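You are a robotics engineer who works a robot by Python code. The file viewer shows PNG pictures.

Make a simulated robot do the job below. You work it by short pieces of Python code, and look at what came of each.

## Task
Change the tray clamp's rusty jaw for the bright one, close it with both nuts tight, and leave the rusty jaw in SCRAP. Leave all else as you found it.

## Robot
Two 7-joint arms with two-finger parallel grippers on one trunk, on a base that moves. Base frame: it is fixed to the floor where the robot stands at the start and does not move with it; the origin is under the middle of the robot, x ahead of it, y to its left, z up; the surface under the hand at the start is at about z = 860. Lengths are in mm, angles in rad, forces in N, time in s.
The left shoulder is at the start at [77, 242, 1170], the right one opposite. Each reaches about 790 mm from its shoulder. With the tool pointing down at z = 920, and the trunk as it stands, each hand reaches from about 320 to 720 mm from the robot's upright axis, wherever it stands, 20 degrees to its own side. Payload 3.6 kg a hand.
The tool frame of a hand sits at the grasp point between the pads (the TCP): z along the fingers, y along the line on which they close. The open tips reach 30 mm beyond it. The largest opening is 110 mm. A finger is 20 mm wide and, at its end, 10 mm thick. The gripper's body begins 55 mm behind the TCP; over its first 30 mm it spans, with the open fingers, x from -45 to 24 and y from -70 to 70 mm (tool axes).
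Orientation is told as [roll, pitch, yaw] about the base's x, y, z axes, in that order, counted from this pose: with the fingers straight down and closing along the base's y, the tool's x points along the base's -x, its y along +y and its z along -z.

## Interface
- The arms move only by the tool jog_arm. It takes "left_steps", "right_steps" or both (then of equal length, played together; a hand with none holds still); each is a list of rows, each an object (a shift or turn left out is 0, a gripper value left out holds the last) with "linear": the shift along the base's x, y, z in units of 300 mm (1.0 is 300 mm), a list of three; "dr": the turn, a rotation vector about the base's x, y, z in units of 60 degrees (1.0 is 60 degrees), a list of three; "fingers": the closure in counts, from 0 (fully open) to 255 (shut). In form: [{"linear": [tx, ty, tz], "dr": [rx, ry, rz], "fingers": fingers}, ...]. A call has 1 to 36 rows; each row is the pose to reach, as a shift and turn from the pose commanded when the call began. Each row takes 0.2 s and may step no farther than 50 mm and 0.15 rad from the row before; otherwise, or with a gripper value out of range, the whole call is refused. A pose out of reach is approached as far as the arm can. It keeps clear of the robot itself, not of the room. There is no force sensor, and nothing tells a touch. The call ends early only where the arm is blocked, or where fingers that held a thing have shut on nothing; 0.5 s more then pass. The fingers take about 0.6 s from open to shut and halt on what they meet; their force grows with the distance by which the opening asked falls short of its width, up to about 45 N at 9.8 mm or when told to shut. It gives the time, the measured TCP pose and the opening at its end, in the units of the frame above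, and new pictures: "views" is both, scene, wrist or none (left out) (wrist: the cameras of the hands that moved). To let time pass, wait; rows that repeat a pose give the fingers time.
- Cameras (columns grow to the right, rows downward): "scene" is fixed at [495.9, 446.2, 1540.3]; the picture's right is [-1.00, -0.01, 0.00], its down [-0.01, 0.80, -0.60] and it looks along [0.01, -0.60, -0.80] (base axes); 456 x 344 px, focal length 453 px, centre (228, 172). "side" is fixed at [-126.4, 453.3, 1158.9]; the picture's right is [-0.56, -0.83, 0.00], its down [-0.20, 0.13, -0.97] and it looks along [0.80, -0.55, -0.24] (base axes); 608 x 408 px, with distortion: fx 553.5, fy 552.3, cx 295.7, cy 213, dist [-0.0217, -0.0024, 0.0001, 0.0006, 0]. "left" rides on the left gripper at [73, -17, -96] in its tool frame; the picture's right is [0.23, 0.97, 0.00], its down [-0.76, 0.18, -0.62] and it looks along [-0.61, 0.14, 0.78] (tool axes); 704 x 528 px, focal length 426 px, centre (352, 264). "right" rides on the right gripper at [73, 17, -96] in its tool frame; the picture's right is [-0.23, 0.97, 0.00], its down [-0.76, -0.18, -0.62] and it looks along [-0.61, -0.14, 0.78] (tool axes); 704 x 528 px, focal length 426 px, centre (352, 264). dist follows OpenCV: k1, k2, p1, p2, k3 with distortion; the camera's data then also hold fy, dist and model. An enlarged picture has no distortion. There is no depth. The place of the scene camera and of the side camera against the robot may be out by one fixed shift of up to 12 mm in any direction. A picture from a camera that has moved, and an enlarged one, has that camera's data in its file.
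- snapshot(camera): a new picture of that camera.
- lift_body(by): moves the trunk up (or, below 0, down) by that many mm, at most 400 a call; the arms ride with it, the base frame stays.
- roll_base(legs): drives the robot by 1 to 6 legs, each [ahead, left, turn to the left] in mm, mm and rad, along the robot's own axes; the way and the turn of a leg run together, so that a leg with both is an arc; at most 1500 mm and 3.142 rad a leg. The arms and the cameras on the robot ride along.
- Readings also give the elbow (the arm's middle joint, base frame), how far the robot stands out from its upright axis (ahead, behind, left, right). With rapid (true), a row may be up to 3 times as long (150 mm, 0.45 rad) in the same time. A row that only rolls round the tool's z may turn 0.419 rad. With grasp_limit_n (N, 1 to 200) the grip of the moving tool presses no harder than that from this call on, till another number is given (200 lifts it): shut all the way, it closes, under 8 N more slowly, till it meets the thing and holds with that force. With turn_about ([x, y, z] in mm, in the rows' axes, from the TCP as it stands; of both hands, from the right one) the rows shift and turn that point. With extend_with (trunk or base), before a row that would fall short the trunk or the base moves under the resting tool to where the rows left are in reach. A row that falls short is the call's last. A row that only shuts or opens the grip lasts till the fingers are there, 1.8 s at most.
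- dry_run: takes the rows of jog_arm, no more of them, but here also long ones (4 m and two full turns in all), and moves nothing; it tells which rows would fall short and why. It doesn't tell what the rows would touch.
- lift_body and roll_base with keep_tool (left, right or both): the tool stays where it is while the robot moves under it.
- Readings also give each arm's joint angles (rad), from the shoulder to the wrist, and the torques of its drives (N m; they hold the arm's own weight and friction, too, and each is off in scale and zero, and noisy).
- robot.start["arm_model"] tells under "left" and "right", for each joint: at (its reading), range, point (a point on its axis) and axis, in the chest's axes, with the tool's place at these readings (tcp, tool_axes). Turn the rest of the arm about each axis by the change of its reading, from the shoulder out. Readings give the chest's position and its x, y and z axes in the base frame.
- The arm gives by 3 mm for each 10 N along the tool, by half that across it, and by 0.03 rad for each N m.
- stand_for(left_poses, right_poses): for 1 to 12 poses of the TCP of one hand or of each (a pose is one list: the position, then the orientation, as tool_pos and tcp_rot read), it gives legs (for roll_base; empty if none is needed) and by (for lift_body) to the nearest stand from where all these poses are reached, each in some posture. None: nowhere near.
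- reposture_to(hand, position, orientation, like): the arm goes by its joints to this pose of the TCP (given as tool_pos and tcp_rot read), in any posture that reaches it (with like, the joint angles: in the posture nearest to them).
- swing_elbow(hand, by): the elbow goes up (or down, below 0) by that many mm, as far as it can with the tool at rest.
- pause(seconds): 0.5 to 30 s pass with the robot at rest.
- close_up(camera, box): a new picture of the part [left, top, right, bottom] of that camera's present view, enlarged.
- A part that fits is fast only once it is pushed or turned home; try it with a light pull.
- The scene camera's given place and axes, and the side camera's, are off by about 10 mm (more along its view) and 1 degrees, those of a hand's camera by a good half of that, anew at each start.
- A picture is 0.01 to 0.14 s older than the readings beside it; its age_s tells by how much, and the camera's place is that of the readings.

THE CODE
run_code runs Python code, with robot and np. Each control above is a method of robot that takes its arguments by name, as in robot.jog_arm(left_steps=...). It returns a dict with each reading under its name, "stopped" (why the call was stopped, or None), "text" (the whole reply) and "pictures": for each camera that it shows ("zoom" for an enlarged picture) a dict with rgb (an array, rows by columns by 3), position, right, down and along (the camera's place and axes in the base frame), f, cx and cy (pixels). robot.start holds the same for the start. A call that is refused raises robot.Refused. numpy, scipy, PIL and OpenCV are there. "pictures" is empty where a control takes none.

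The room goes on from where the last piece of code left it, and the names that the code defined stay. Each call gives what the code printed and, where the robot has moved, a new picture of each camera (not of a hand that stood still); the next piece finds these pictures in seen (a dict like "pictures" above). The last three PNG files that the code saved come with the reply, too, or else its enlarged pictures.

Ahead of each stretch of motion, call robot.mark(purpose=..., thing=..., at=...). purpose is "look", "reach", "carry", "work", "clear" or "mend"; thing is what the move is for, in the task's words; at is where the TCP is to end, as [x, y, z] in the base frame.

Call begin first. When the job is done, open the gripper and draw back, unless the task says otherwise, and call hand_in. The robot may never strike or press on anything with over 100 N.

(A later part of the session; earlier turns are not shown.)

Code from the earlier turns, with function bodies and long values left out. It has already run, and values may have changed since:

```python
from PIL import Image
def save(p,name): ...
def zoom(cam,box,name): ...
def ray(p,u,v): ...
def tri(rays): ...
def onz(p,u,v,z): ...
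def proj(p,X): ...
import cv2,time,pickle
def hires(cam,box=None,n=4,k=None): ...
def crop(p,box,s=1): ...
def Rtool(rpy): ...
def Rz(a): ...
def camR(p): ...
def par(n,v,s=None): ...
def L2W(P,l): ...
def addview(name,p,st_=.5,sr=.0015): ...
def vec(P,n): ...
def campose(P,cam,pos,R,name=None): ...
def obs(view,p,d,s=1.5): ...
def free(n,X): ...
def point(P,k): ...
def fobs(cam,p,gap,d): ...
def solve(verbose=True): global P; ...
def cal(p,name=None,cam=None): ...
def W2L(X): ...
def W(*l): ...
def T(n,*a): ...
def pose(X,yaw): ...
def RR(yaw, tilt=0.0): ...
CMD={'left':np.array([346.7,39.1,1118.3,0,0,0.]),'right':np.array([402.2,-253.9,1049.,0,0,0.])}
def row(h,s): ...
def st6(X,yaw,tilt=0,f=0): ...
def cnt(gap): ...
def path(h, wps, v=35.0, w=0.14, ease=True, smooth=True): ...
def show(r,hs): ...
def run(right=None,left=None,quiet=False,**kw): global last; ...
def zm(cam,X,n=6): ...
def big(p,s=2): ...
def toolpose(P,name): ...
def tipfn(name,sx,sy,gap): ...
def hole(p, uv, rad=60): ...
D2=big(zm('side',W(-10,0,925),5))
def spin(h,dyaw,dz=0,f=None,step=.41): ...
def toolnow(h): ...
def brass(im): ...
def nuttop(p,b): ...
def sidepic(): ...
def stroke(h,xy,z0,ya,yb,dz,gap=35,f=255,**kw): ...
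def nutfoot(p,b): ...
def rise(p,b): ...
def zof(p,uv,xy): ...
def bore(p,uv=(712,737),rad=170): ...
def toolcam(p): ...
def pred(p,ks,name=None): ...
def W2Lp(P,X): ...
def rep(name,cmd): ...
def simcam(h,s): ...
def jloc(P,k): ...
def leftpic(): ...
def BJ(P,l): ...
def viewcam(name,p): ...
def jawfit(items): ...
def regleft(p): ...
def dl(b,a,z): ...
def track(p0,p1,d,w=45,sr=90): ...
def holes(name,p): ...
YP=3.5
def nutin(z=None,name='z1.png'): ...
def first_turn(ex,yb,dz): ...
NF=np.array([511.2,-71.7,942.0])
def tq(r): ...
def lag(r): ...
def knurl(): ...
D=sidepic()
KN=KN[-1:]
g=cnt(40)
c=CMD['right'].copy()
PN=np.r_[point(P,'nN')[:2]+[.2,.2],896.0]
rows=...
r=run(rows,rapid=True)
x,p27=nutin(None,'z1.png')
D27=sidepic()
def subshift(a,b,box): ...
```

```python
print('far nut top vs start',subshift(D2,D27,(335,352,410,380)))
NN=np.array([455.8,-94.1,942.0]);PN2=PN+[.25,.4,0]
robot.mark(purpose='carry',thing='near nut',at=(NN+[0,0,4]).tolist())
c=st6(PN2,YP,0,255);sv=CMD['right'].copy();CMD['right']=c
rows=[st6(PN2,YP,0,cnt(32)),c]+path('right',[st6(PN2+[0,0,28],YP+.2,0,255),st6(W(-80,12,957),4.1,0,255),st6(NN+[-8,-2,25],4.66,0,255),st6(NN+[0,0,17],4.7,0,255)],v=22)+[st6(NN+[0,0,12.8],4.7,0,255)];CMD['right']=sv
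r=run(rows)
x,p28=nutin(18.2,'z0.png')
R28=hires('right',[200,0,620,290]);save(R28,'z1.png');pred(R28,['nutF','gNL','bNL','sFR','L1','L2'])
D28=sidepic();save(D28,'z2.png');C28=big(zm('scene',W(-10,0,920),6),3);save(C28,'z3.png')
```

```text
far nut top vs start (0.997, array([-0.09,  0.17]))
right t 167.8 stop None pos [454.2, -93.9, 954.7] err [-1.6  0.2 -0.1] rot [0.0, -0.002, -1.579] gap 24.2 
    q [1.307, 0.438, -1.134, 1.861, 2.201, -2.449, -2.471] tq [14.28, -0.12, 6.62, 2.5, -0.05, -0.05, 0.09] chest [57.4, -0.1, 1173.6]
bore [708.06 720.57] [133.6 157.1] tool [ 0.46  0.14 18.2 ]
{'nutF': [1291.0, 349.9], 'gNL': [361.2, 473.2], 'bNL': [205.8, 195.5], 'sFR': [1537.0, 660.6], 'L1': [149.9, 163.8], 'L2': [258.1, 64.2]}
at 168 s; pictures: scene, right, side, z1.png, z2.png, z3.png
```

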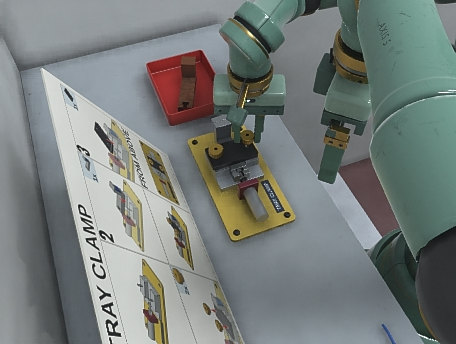

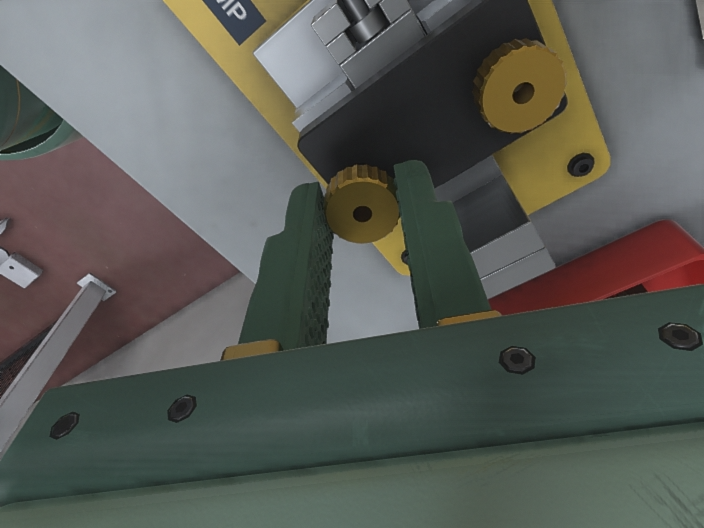

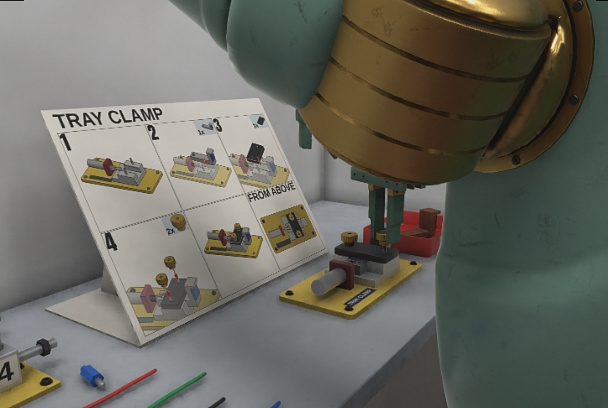

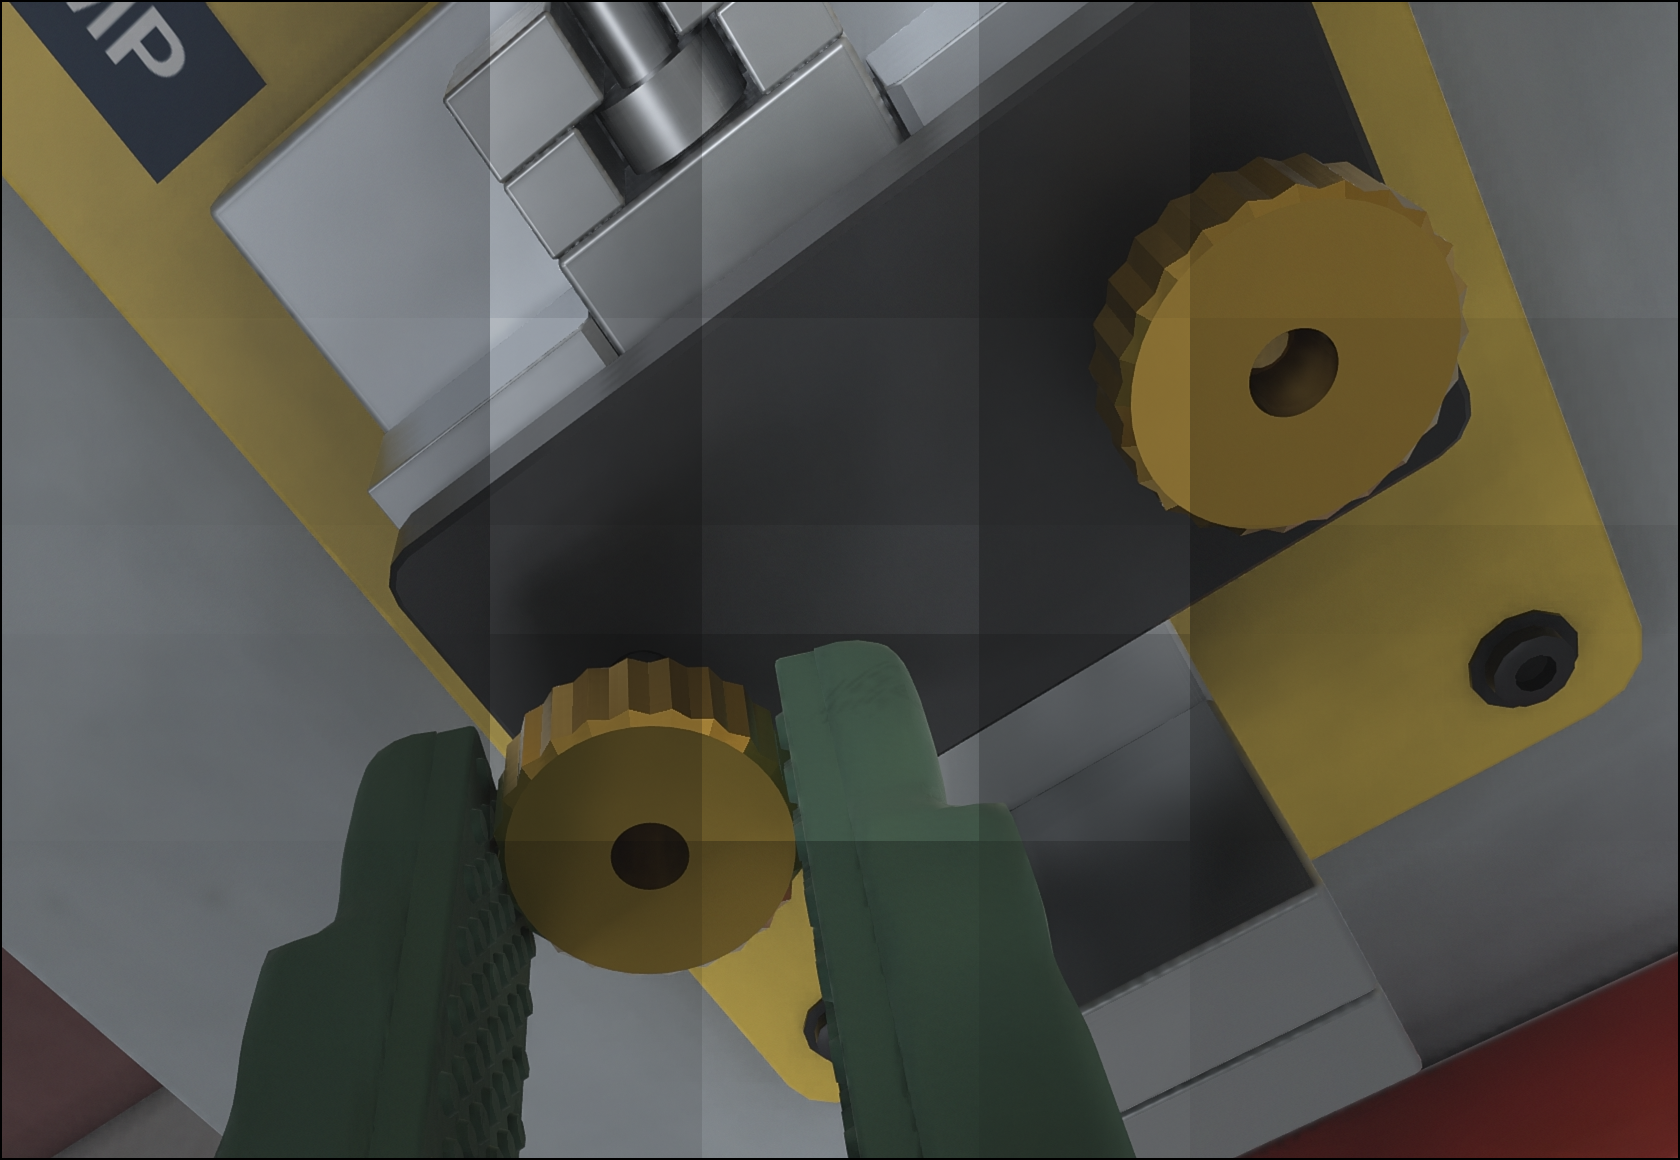

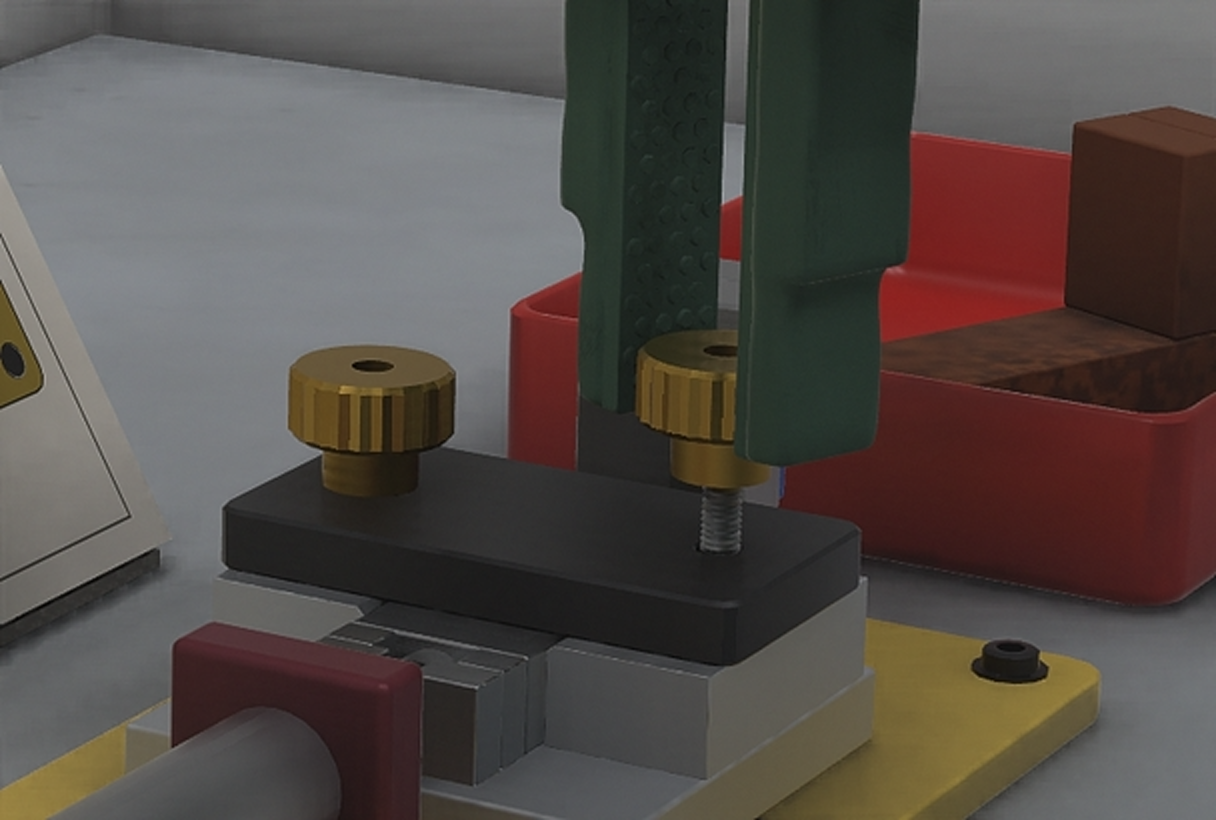

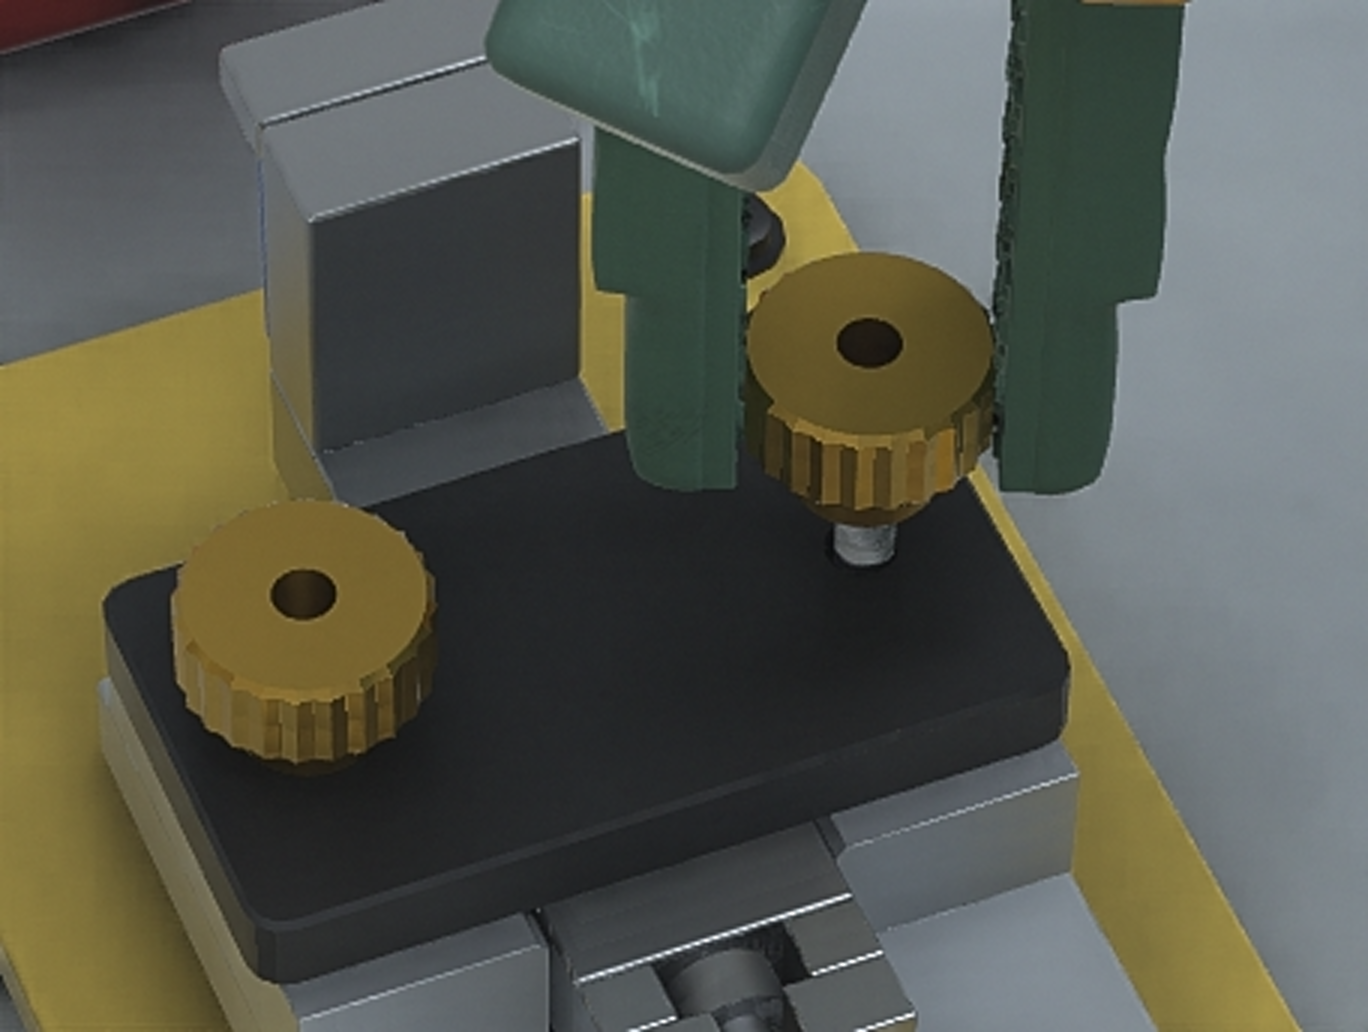

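```python
addview('right28',R28,.9,.002)
obs('right28',R28,dict(nutF=(1294,372.5),gNL=(369,492),bNL=(215,214),sFR=(1535.5,673),L1=(157.5,183.5),L2=(266,85)))
sd=solve(False);rep('right28',CMD['right'])
nt=T('nut top',(cal(R28,'right28'),650,856),(cal(D28),724.5,351),(cal(C28),869.5,343))
off=nt-point(P,'tN');print('off',off,'height',nt[2]-P['zn'])
o,Rt=toolpose(P,'right28');intool=Rt.T@(nt-o);print('in tool',intool)
assert np.linalg.norm(off[:2])<1.3
c=CMD['right'].copy();c[:3]+=[-off[0],-off[1],-.4];dn=nt[2]-P['zn']-4.0+1.6-.4
r=run([c]+[c+[0,0,-dn*k,0,0,0] for k in(.2,.45,.75,1)])
D29=sidepic();save(D29,'z2.png');print('height',rise(D29,-30),toolnow('right')[0]-CMD['right'][:3])
x,p29=nutin(intool[2],'z1.png')
```

```text
res side0 f1a [-1.8 -1.3]
  res side0 f2a [-3.3 -0.8]
  res right5 jtF [-3.2  0.5]
  res right5 jsF [-2.6  0. ]
  fres right 1 1 [-2.4  0.7]
  fres right 1 -1 [ 1.8 -0.6]
  fres right -1 -1 [ 1.8 -0.3]
  fres right 1 1 [-2.9  0.6]
cost 98.3262569137674 412
right28 tool [455.57 -94.37 955.46] local [-29.36  -0.17 955.46] true-cmd [-0.23 -0.27  0.66] rot err [-0.0012, 0.0015, 0.0019]
nut top [455.58 -94.24 936.65] local [-29.3   -0.05 936.65] [0.0, 0.1, 0.1]
off [ 0.5   0.14 19.76] height 11.780200955862824
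in tool [ 0.16  0.03 18.81]
right t 169.1 stop None pos [454.3, -94.3, 947.2] err [-1.   -0.06  1.78] rot [0.002, -0.002, -1.58] gap 24.2 
    q [1.283, 0.436, -1.129, 1.861, 2.171, -2.443, -2.484] tq [11.21, 0.01, 5.36, 2.6, 0.34, 0.25, -0.02] chest [57.1, -0.2, 1173.8]
height 3.9354179185628895 [-0.07 -1.31  1.65]
bore [708.3 720.2] [133.7 157. ] tool [ 0.11  0.07 18.81]
at 169 s; pictures: scene, right, side, z2.png, z1.png
```

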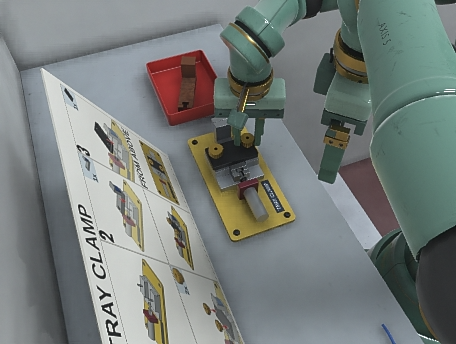

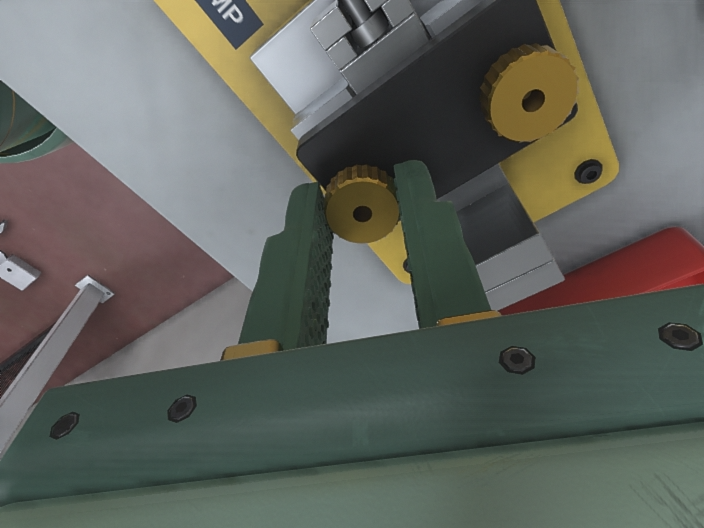

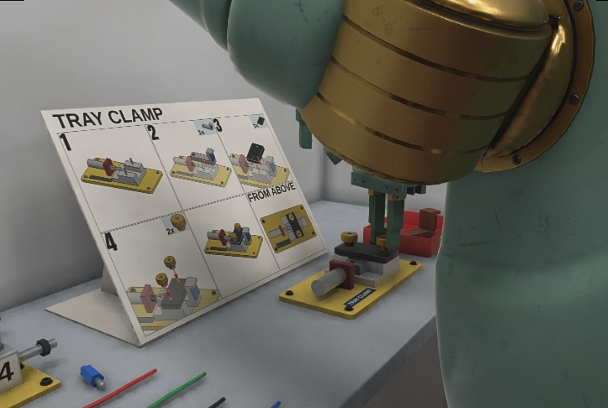

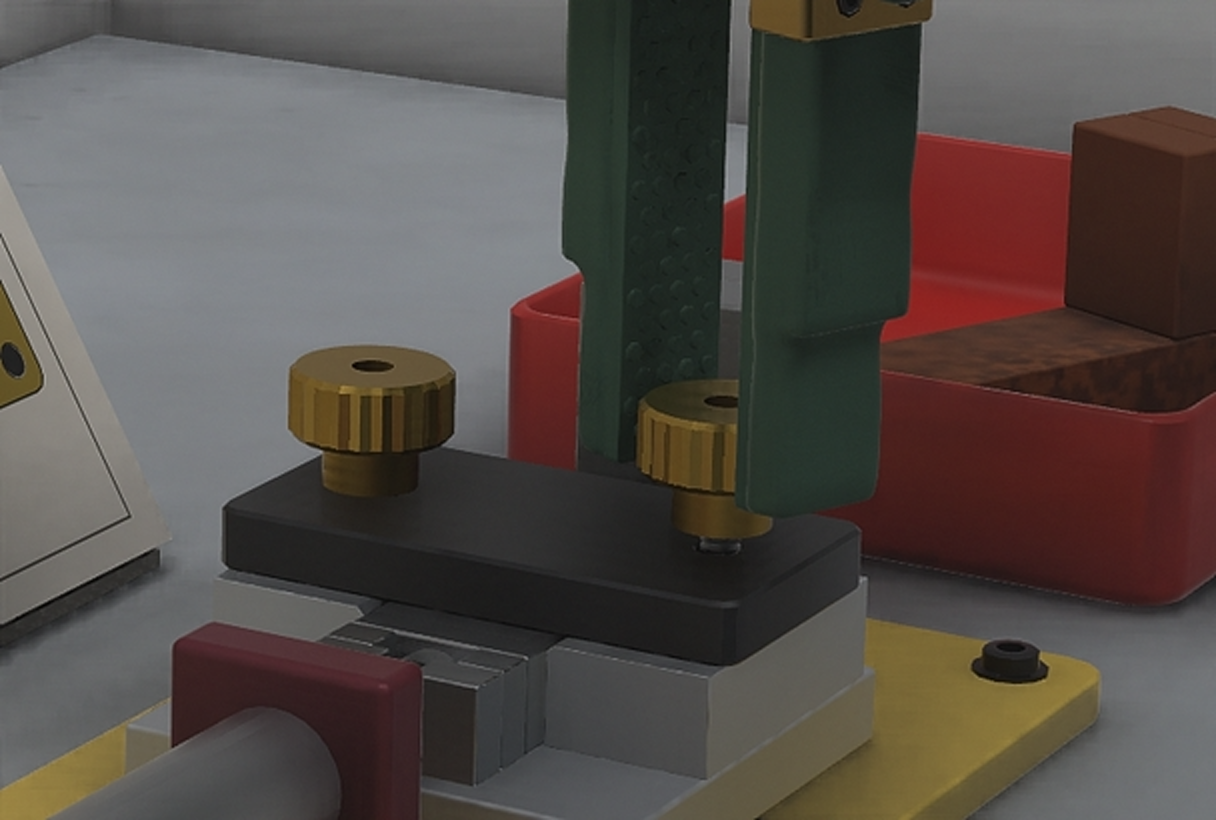

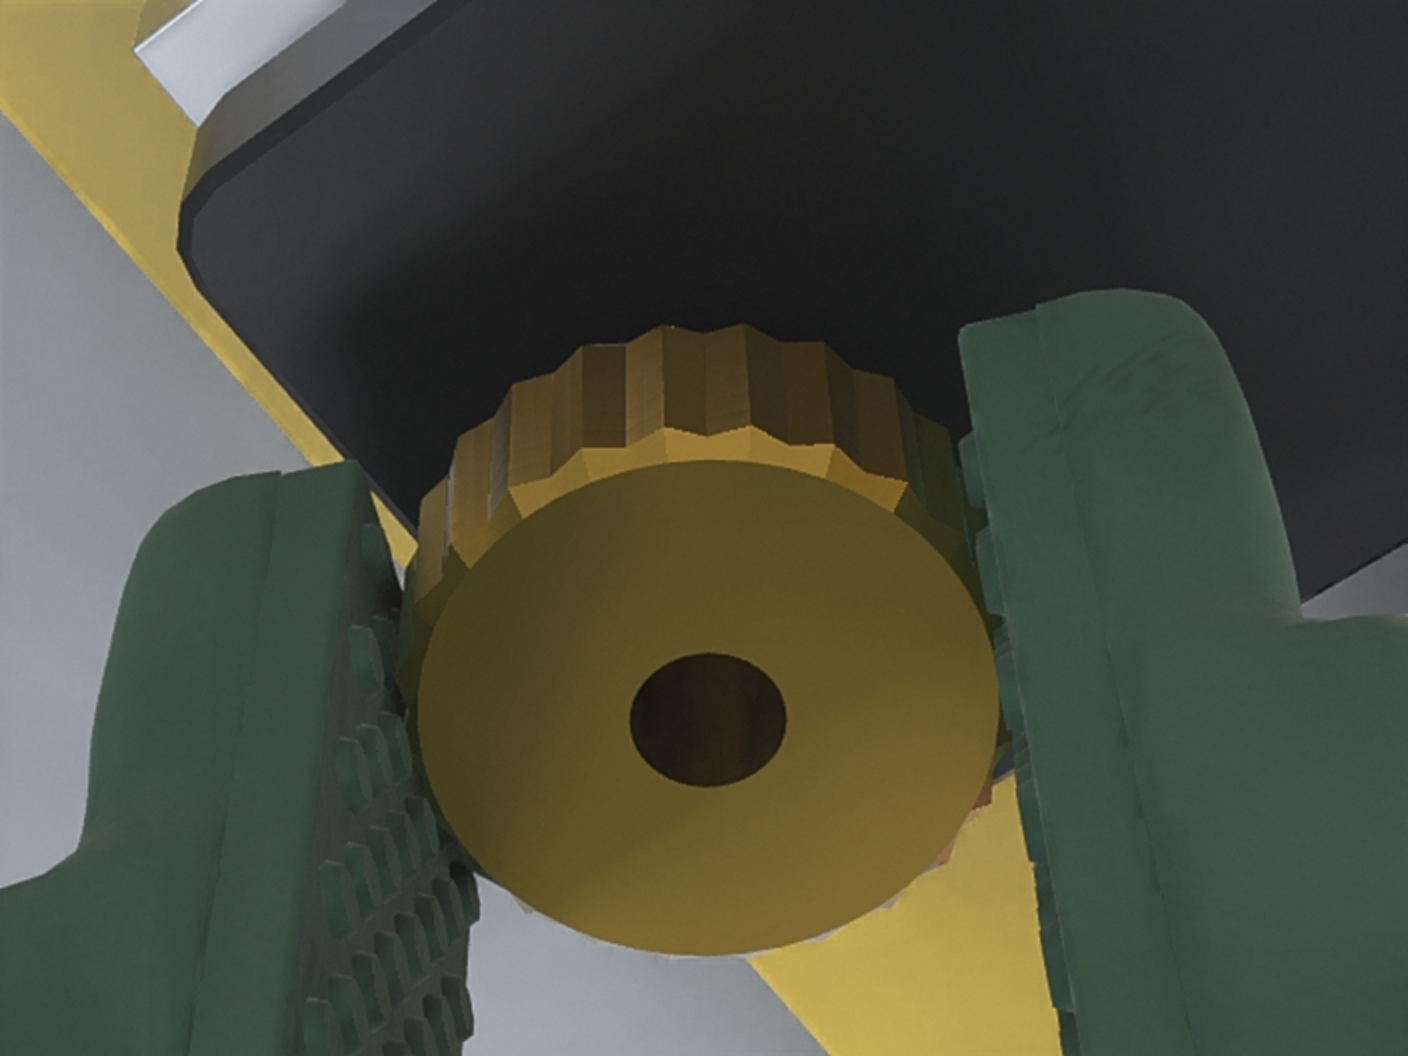

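```python
NN=np.array([455.6,-94.0,942.0])
robot.mark(purpose='work',thing='near nut',at=NN.tolist())
r=first_turn(.1,-.85,-.9);hh=4.0-.883
D=sidepic();h_=rise(D,-30);print('height',h_,'expected',hh);save(D,'z1.png')
assert abs(h_+.08-hh)<.35
for i in range(3):
    r=stroke('right',NN,NN[2]+hh,4.75,-.85,-.95);hh-=.891
    D=sidepic();h_=rise(D,-30);print('height',h_,'expected',hh,r['right_elbow'])
    if abs(h_+.08-hh)>.4: break
save(D,'z2.png')
```

```text
right t 172.3 stop None pos [455.1, -94.4, 946.4] err [-0.27 -0.18  1.88] rot [-0.002, 0.0, -0.85] gap 24.1 
    q [2.005, 0.44, -2.011, 1.861, 2.135, -1.421, 2.595] tq [13.11, -0.8, 5.7, -0.01, 0.36, 0.03, 0.03] chest [57.3, -0.5, 1173.2]
height 3.096905577960001 expected 3.117
right t 179.6 stop None pos [454.4, -94.4, 945.3] err [-1.2  -0.4   1.13] rot [-0.004, -0.001, -0.851] gap 24.1 
    q [2.005, 0.436, -2.012, 1.861, 2.133, -1.421, 2.599] tq [14.32, -0.69, 6.81, -1.05, 0.27, -0.12, 0.06] chest [57.7, -0.6, 1173.1]
height 2.2360329082743693 expected 2.226 [365.6, -350.9, 1236.5]
right t 186.9 stop None pos [454.1, -93.6, 945.5] err [-1.5   0.4   2.22] rot [-0.002, 0.002, -0.85] gap 24.7 
    q [1.986, 0.443, -1.993, 1.862, 2.128, -1.436, 2.606] tq [14.9, 0.7, 6.27, -1.46, -0.2, -0.45, 0.04] chest [57.3, -0.1, 1173.4]
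height 1.308079251340506 expected 1.335 [366.3, -351.2, 1229.1]
right t 194.2 stop None pos [453.6, -95.4, 944.1] err [-2.   -1.4   1.72] rot [0.002, 0.002, -0.853] gap 24.5 
    q [1.997, 0.442, -2.009, 1.861, 2.126, -1.415, 2.597] tq [13.04, -1.12, 5.35, 0.26, 0.48, 0.06, 0.02] chest [57.2, -0.5, 1173.7]
height 0.33540493624115536 expected 0.44399999999999995 [365.0, -349.7, 1234.9]
at 194 s; pictures: scene, right, side, z1.png, z2.png
```

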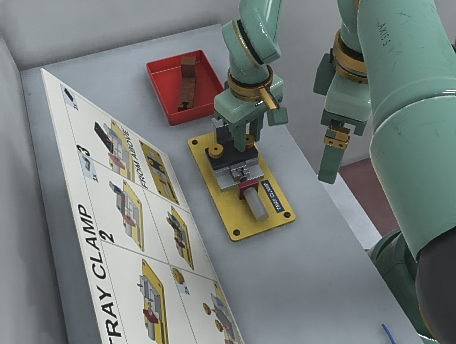

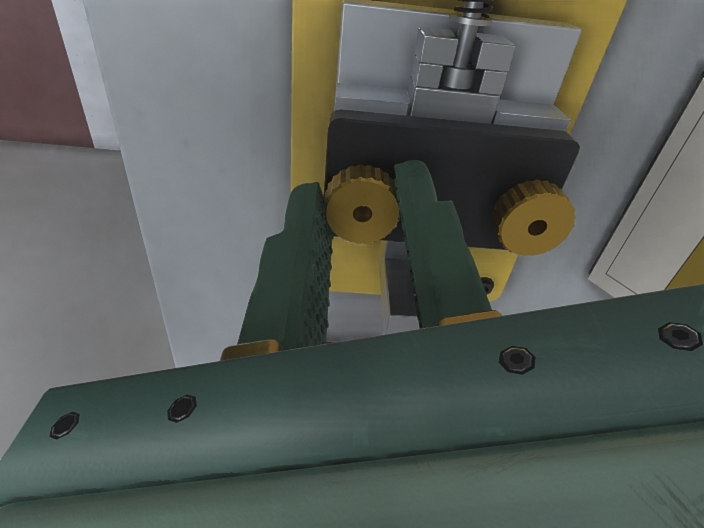

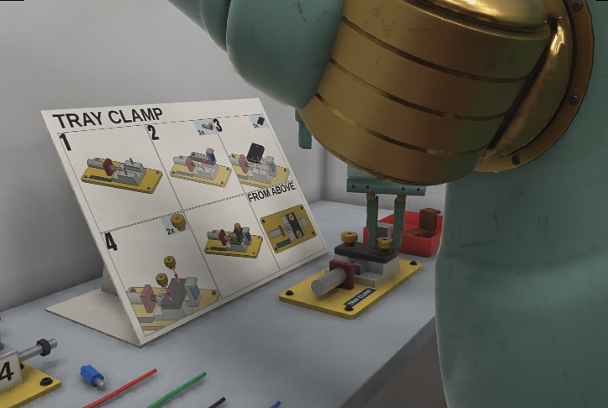

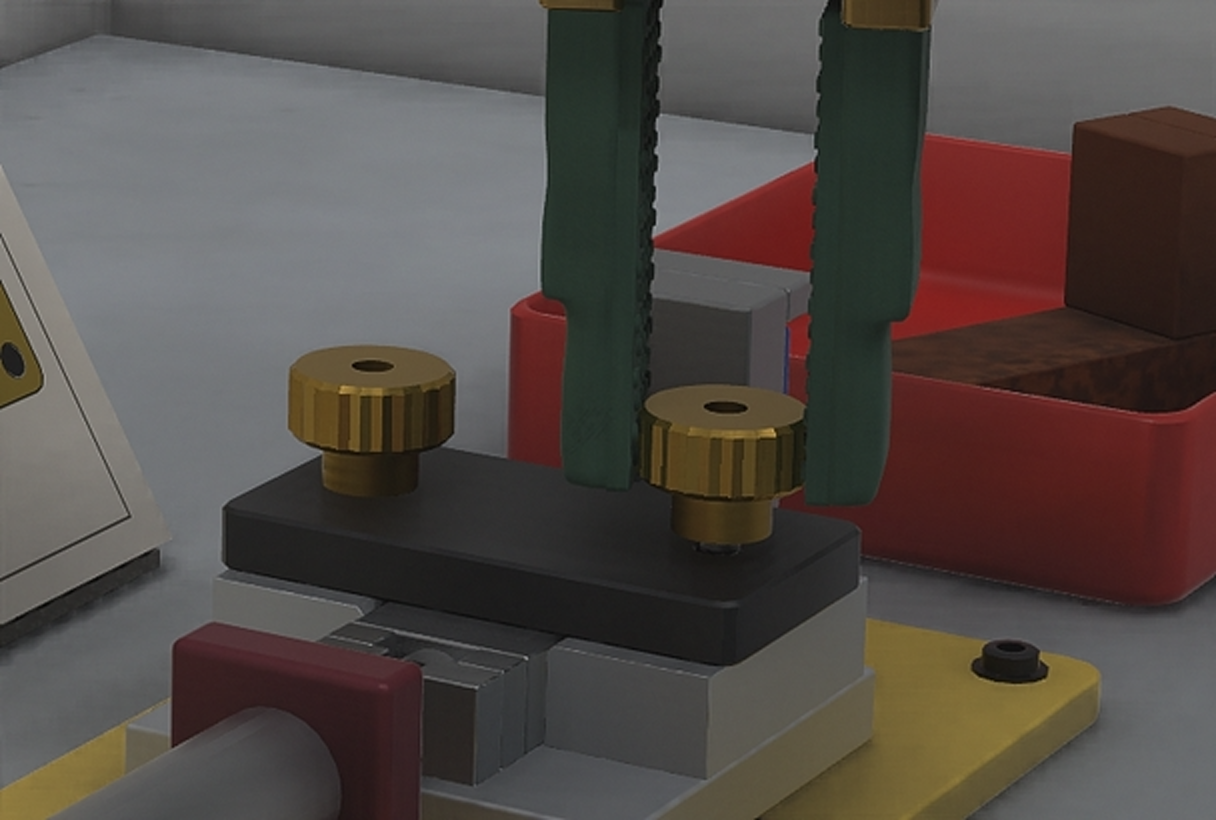

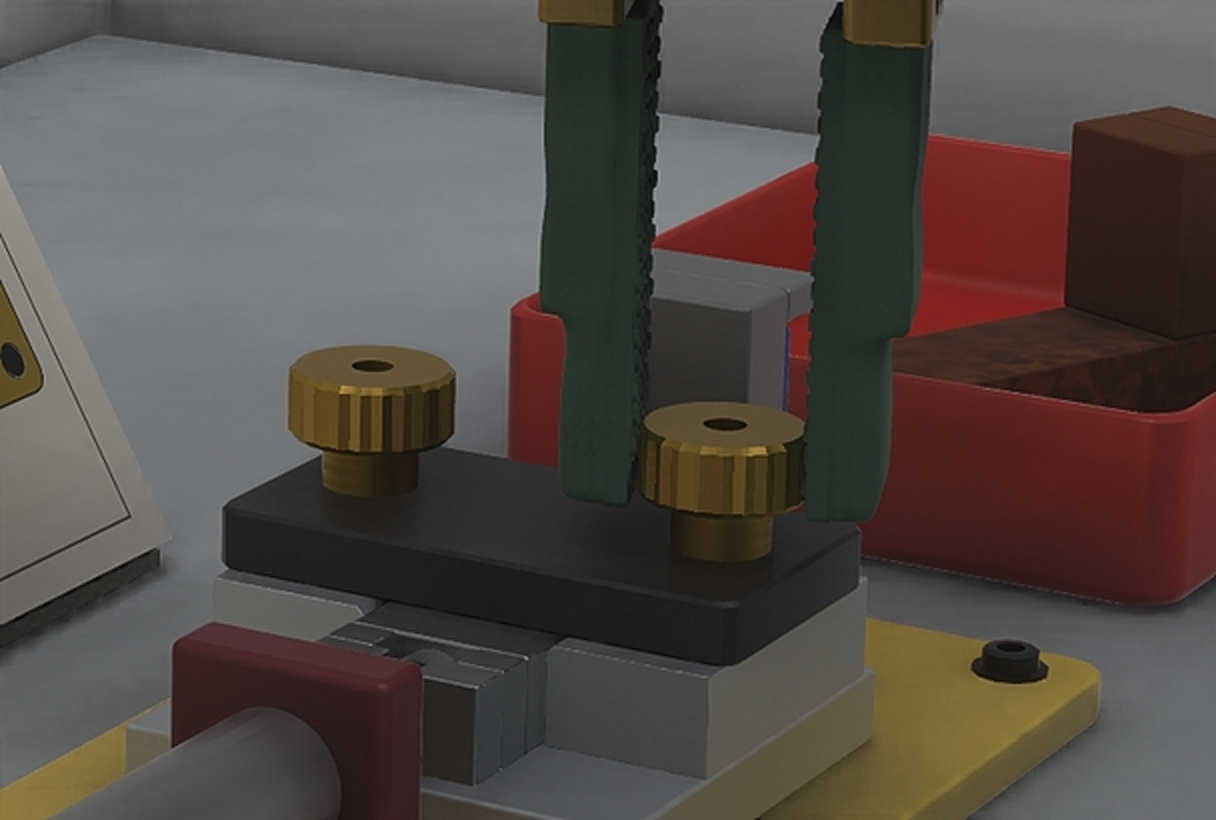

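```python
r=stroke('right',NN,NN[2]+.3,3.3,.18,-.45)
KN=[knurl()];print('tq',tq(r),'lag',lag(r))
for d_ in(-.25,-.25):
    r=run(spin('right',d_,-.02,step=.13),quiet=True);KN.append(knurl());print('yaw',CMD['right'][3],'tq',tq(r),'lag',lag(r),'gap',r['right_finger_gap'])
Image.fromarray(np.vstack(KN)).save('z1.png');D30=sidepic();save(D30,'z2.png')
```

```text
right t 199.7 stop None pos [453.4, -94.5, 943.2] err [-2.2  -0.5   1.35] rot [0.001, 0.005, 0.183] gap 24.4 
    q [1.855, 0.483, -1.843, 1.859, 2.094, -1.595, 1.646] tq [14.4, 0.0, 7.66, -0.42, 0.16, -0.03, 0.21] chest [58.6, -0.3, 1174.3]
tq 0.21 lag 0.0029999999999996696
yaw -0.06999999999999984 tq 0.47 lag 0.01499999999999968 gap 24.2
yaw -0.31999999999999984 tq 0.54 lag 0.01499999999999968 gap 24.5
at 201 s; pictures: scene, right, side, z1.png, z2.png
```

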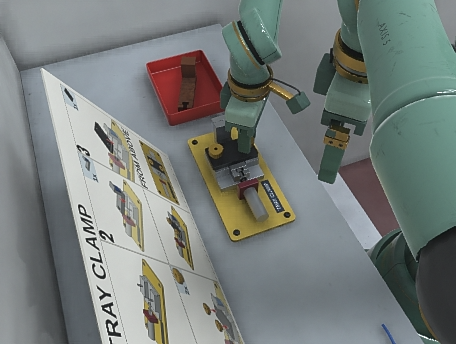

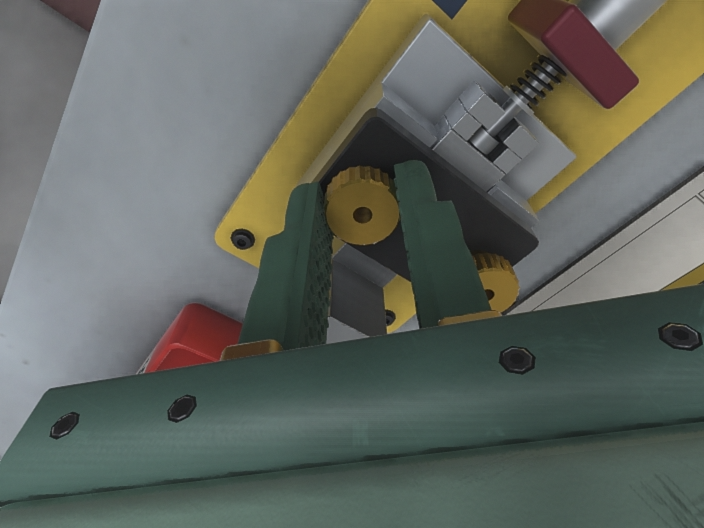

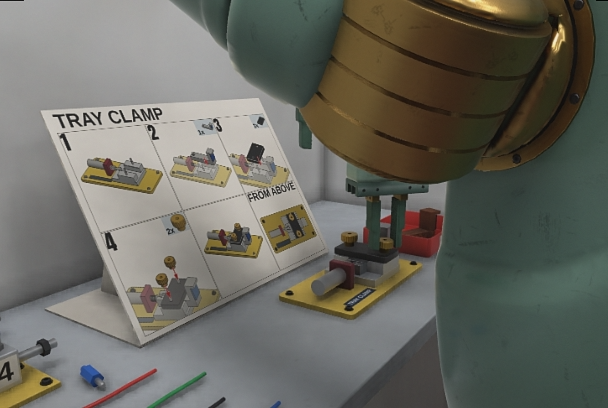

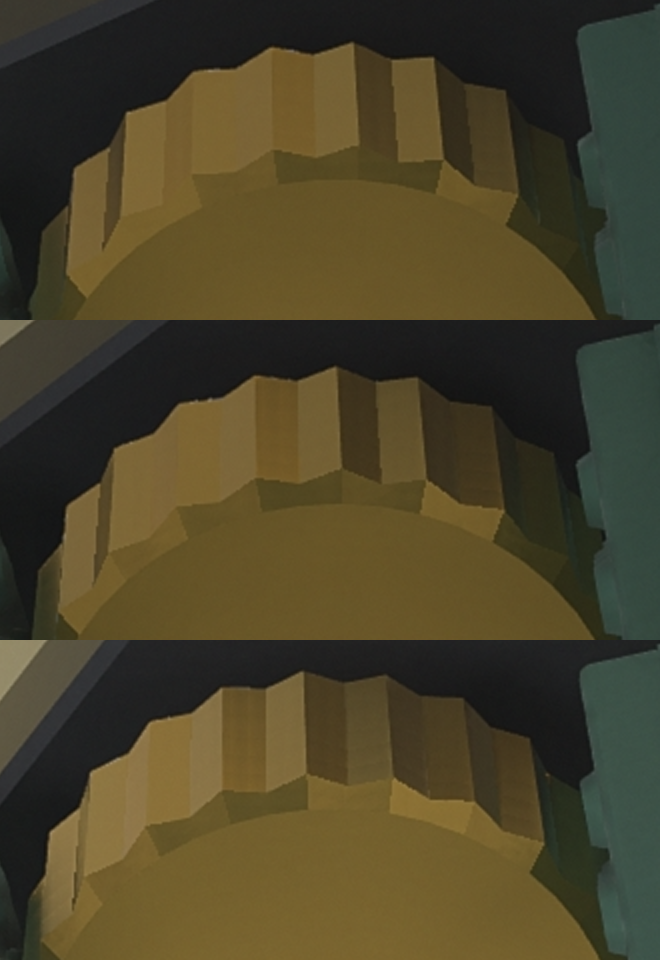

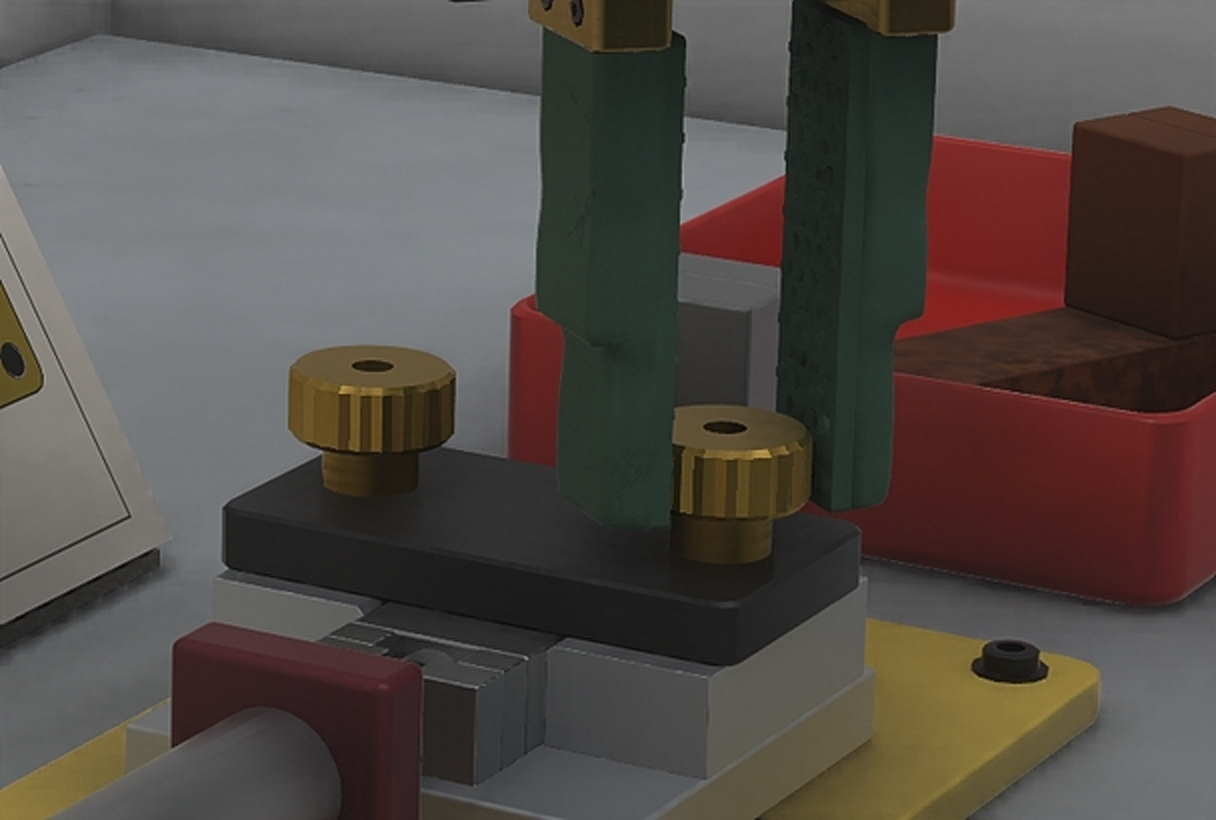

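```python
for i in range(3):
    D=sidepic()
    print('near',subshift(D2,D,(690,414,762,440)),'far',subshift(D2,D,(335,352,410,380)),'screw',subshift(D2,D,(965,630,1055,690)))
Image.fromarray(cv2.resize(np.vstack([D2['rgb'][330:580,270:830],D['rgb'][330:580,270:830]]),None,fx=2,fy=2,interpolation=cv2.INTER_CUBIC)).save('z1.png')
```

```text
near (0.985, array([0.14, 0.24])) far (0.999, array([0.18, 0.18])) screw (0.998, array([ 0.03, -0.08]))
near (0.983, array([0.17, 0.27])) far (0.999, array([0.18, 0.16])) screw (0.998, array([ 0.05, -0.08]))
near (0.985, array([0.17, 0.25])) far (0.998, array([0.2 , 0.18])) screw (0.998, array([ 0.05, -0.07]))
at 201 s; pictures: z1.png
```

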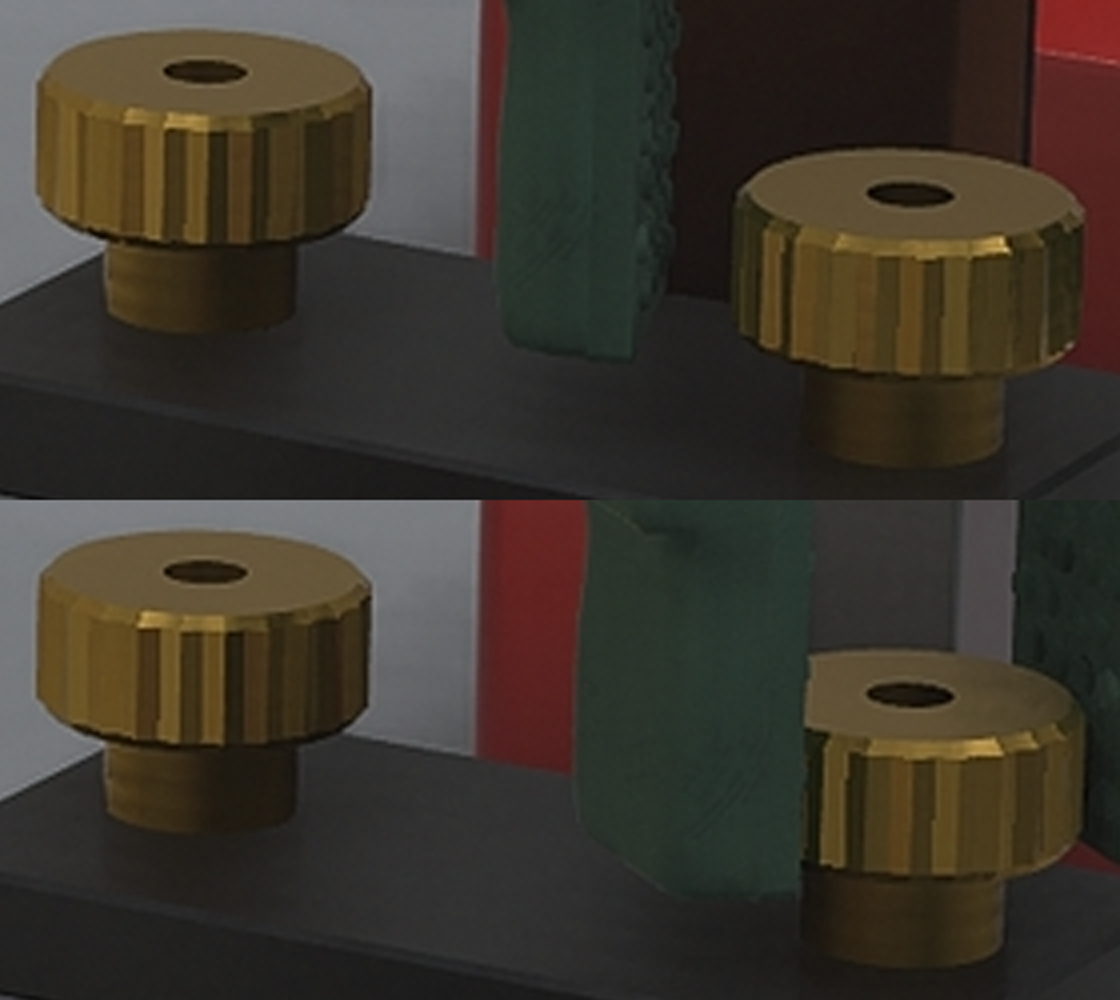

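```python
RH=np.array([415,-215,1050.])
robot.mark(purpose='clear',thing='near nut',at=RH.tolist())
c=CMD['right'].copy();c[5]=cnt(42);sv=CMD['right'].copy();CMD['right']=c
rows=[c]+path('right',[st6(c[:3]+[0,0,38],c[3],0,cnt(46)),st6(RH,c[3],0,0)],v=28);CMD['right']=sv
r=run(rows)
save(big(zm('scene',W(10,-110,890),1.9),3),'z1.png');D=sidepic();save(D,'z2.png');save(big(zm('left',W(0,10,900),3.5)),'z3.png')
print('near',subshift(D2,D,(690,414,762,440)),'far',subshift(D2,D,(335,352,410,380)))
```

```text
right t 203.5 stop None pos [414.7, -216.6, 1050.5] err [-0.3 -1.6  0.5] rot [0.002, -0.004, -0.318] gap 110.0 
    q [2.232, 0.888, -1.925, 2.122, 2.393, -1.745, 2.016] tq [10.78, -3.27, 6.2, -1.95, 0.06, -0.11, 0.1] chest [58.3, -0.5, 1174.4]
near (0.997, array([-0.11,  0.32])) far (0.997, array([0.3 , 0.15]))
at 204 s; pictures: scene, right, side, z1.png, z2.png, z3.png
```

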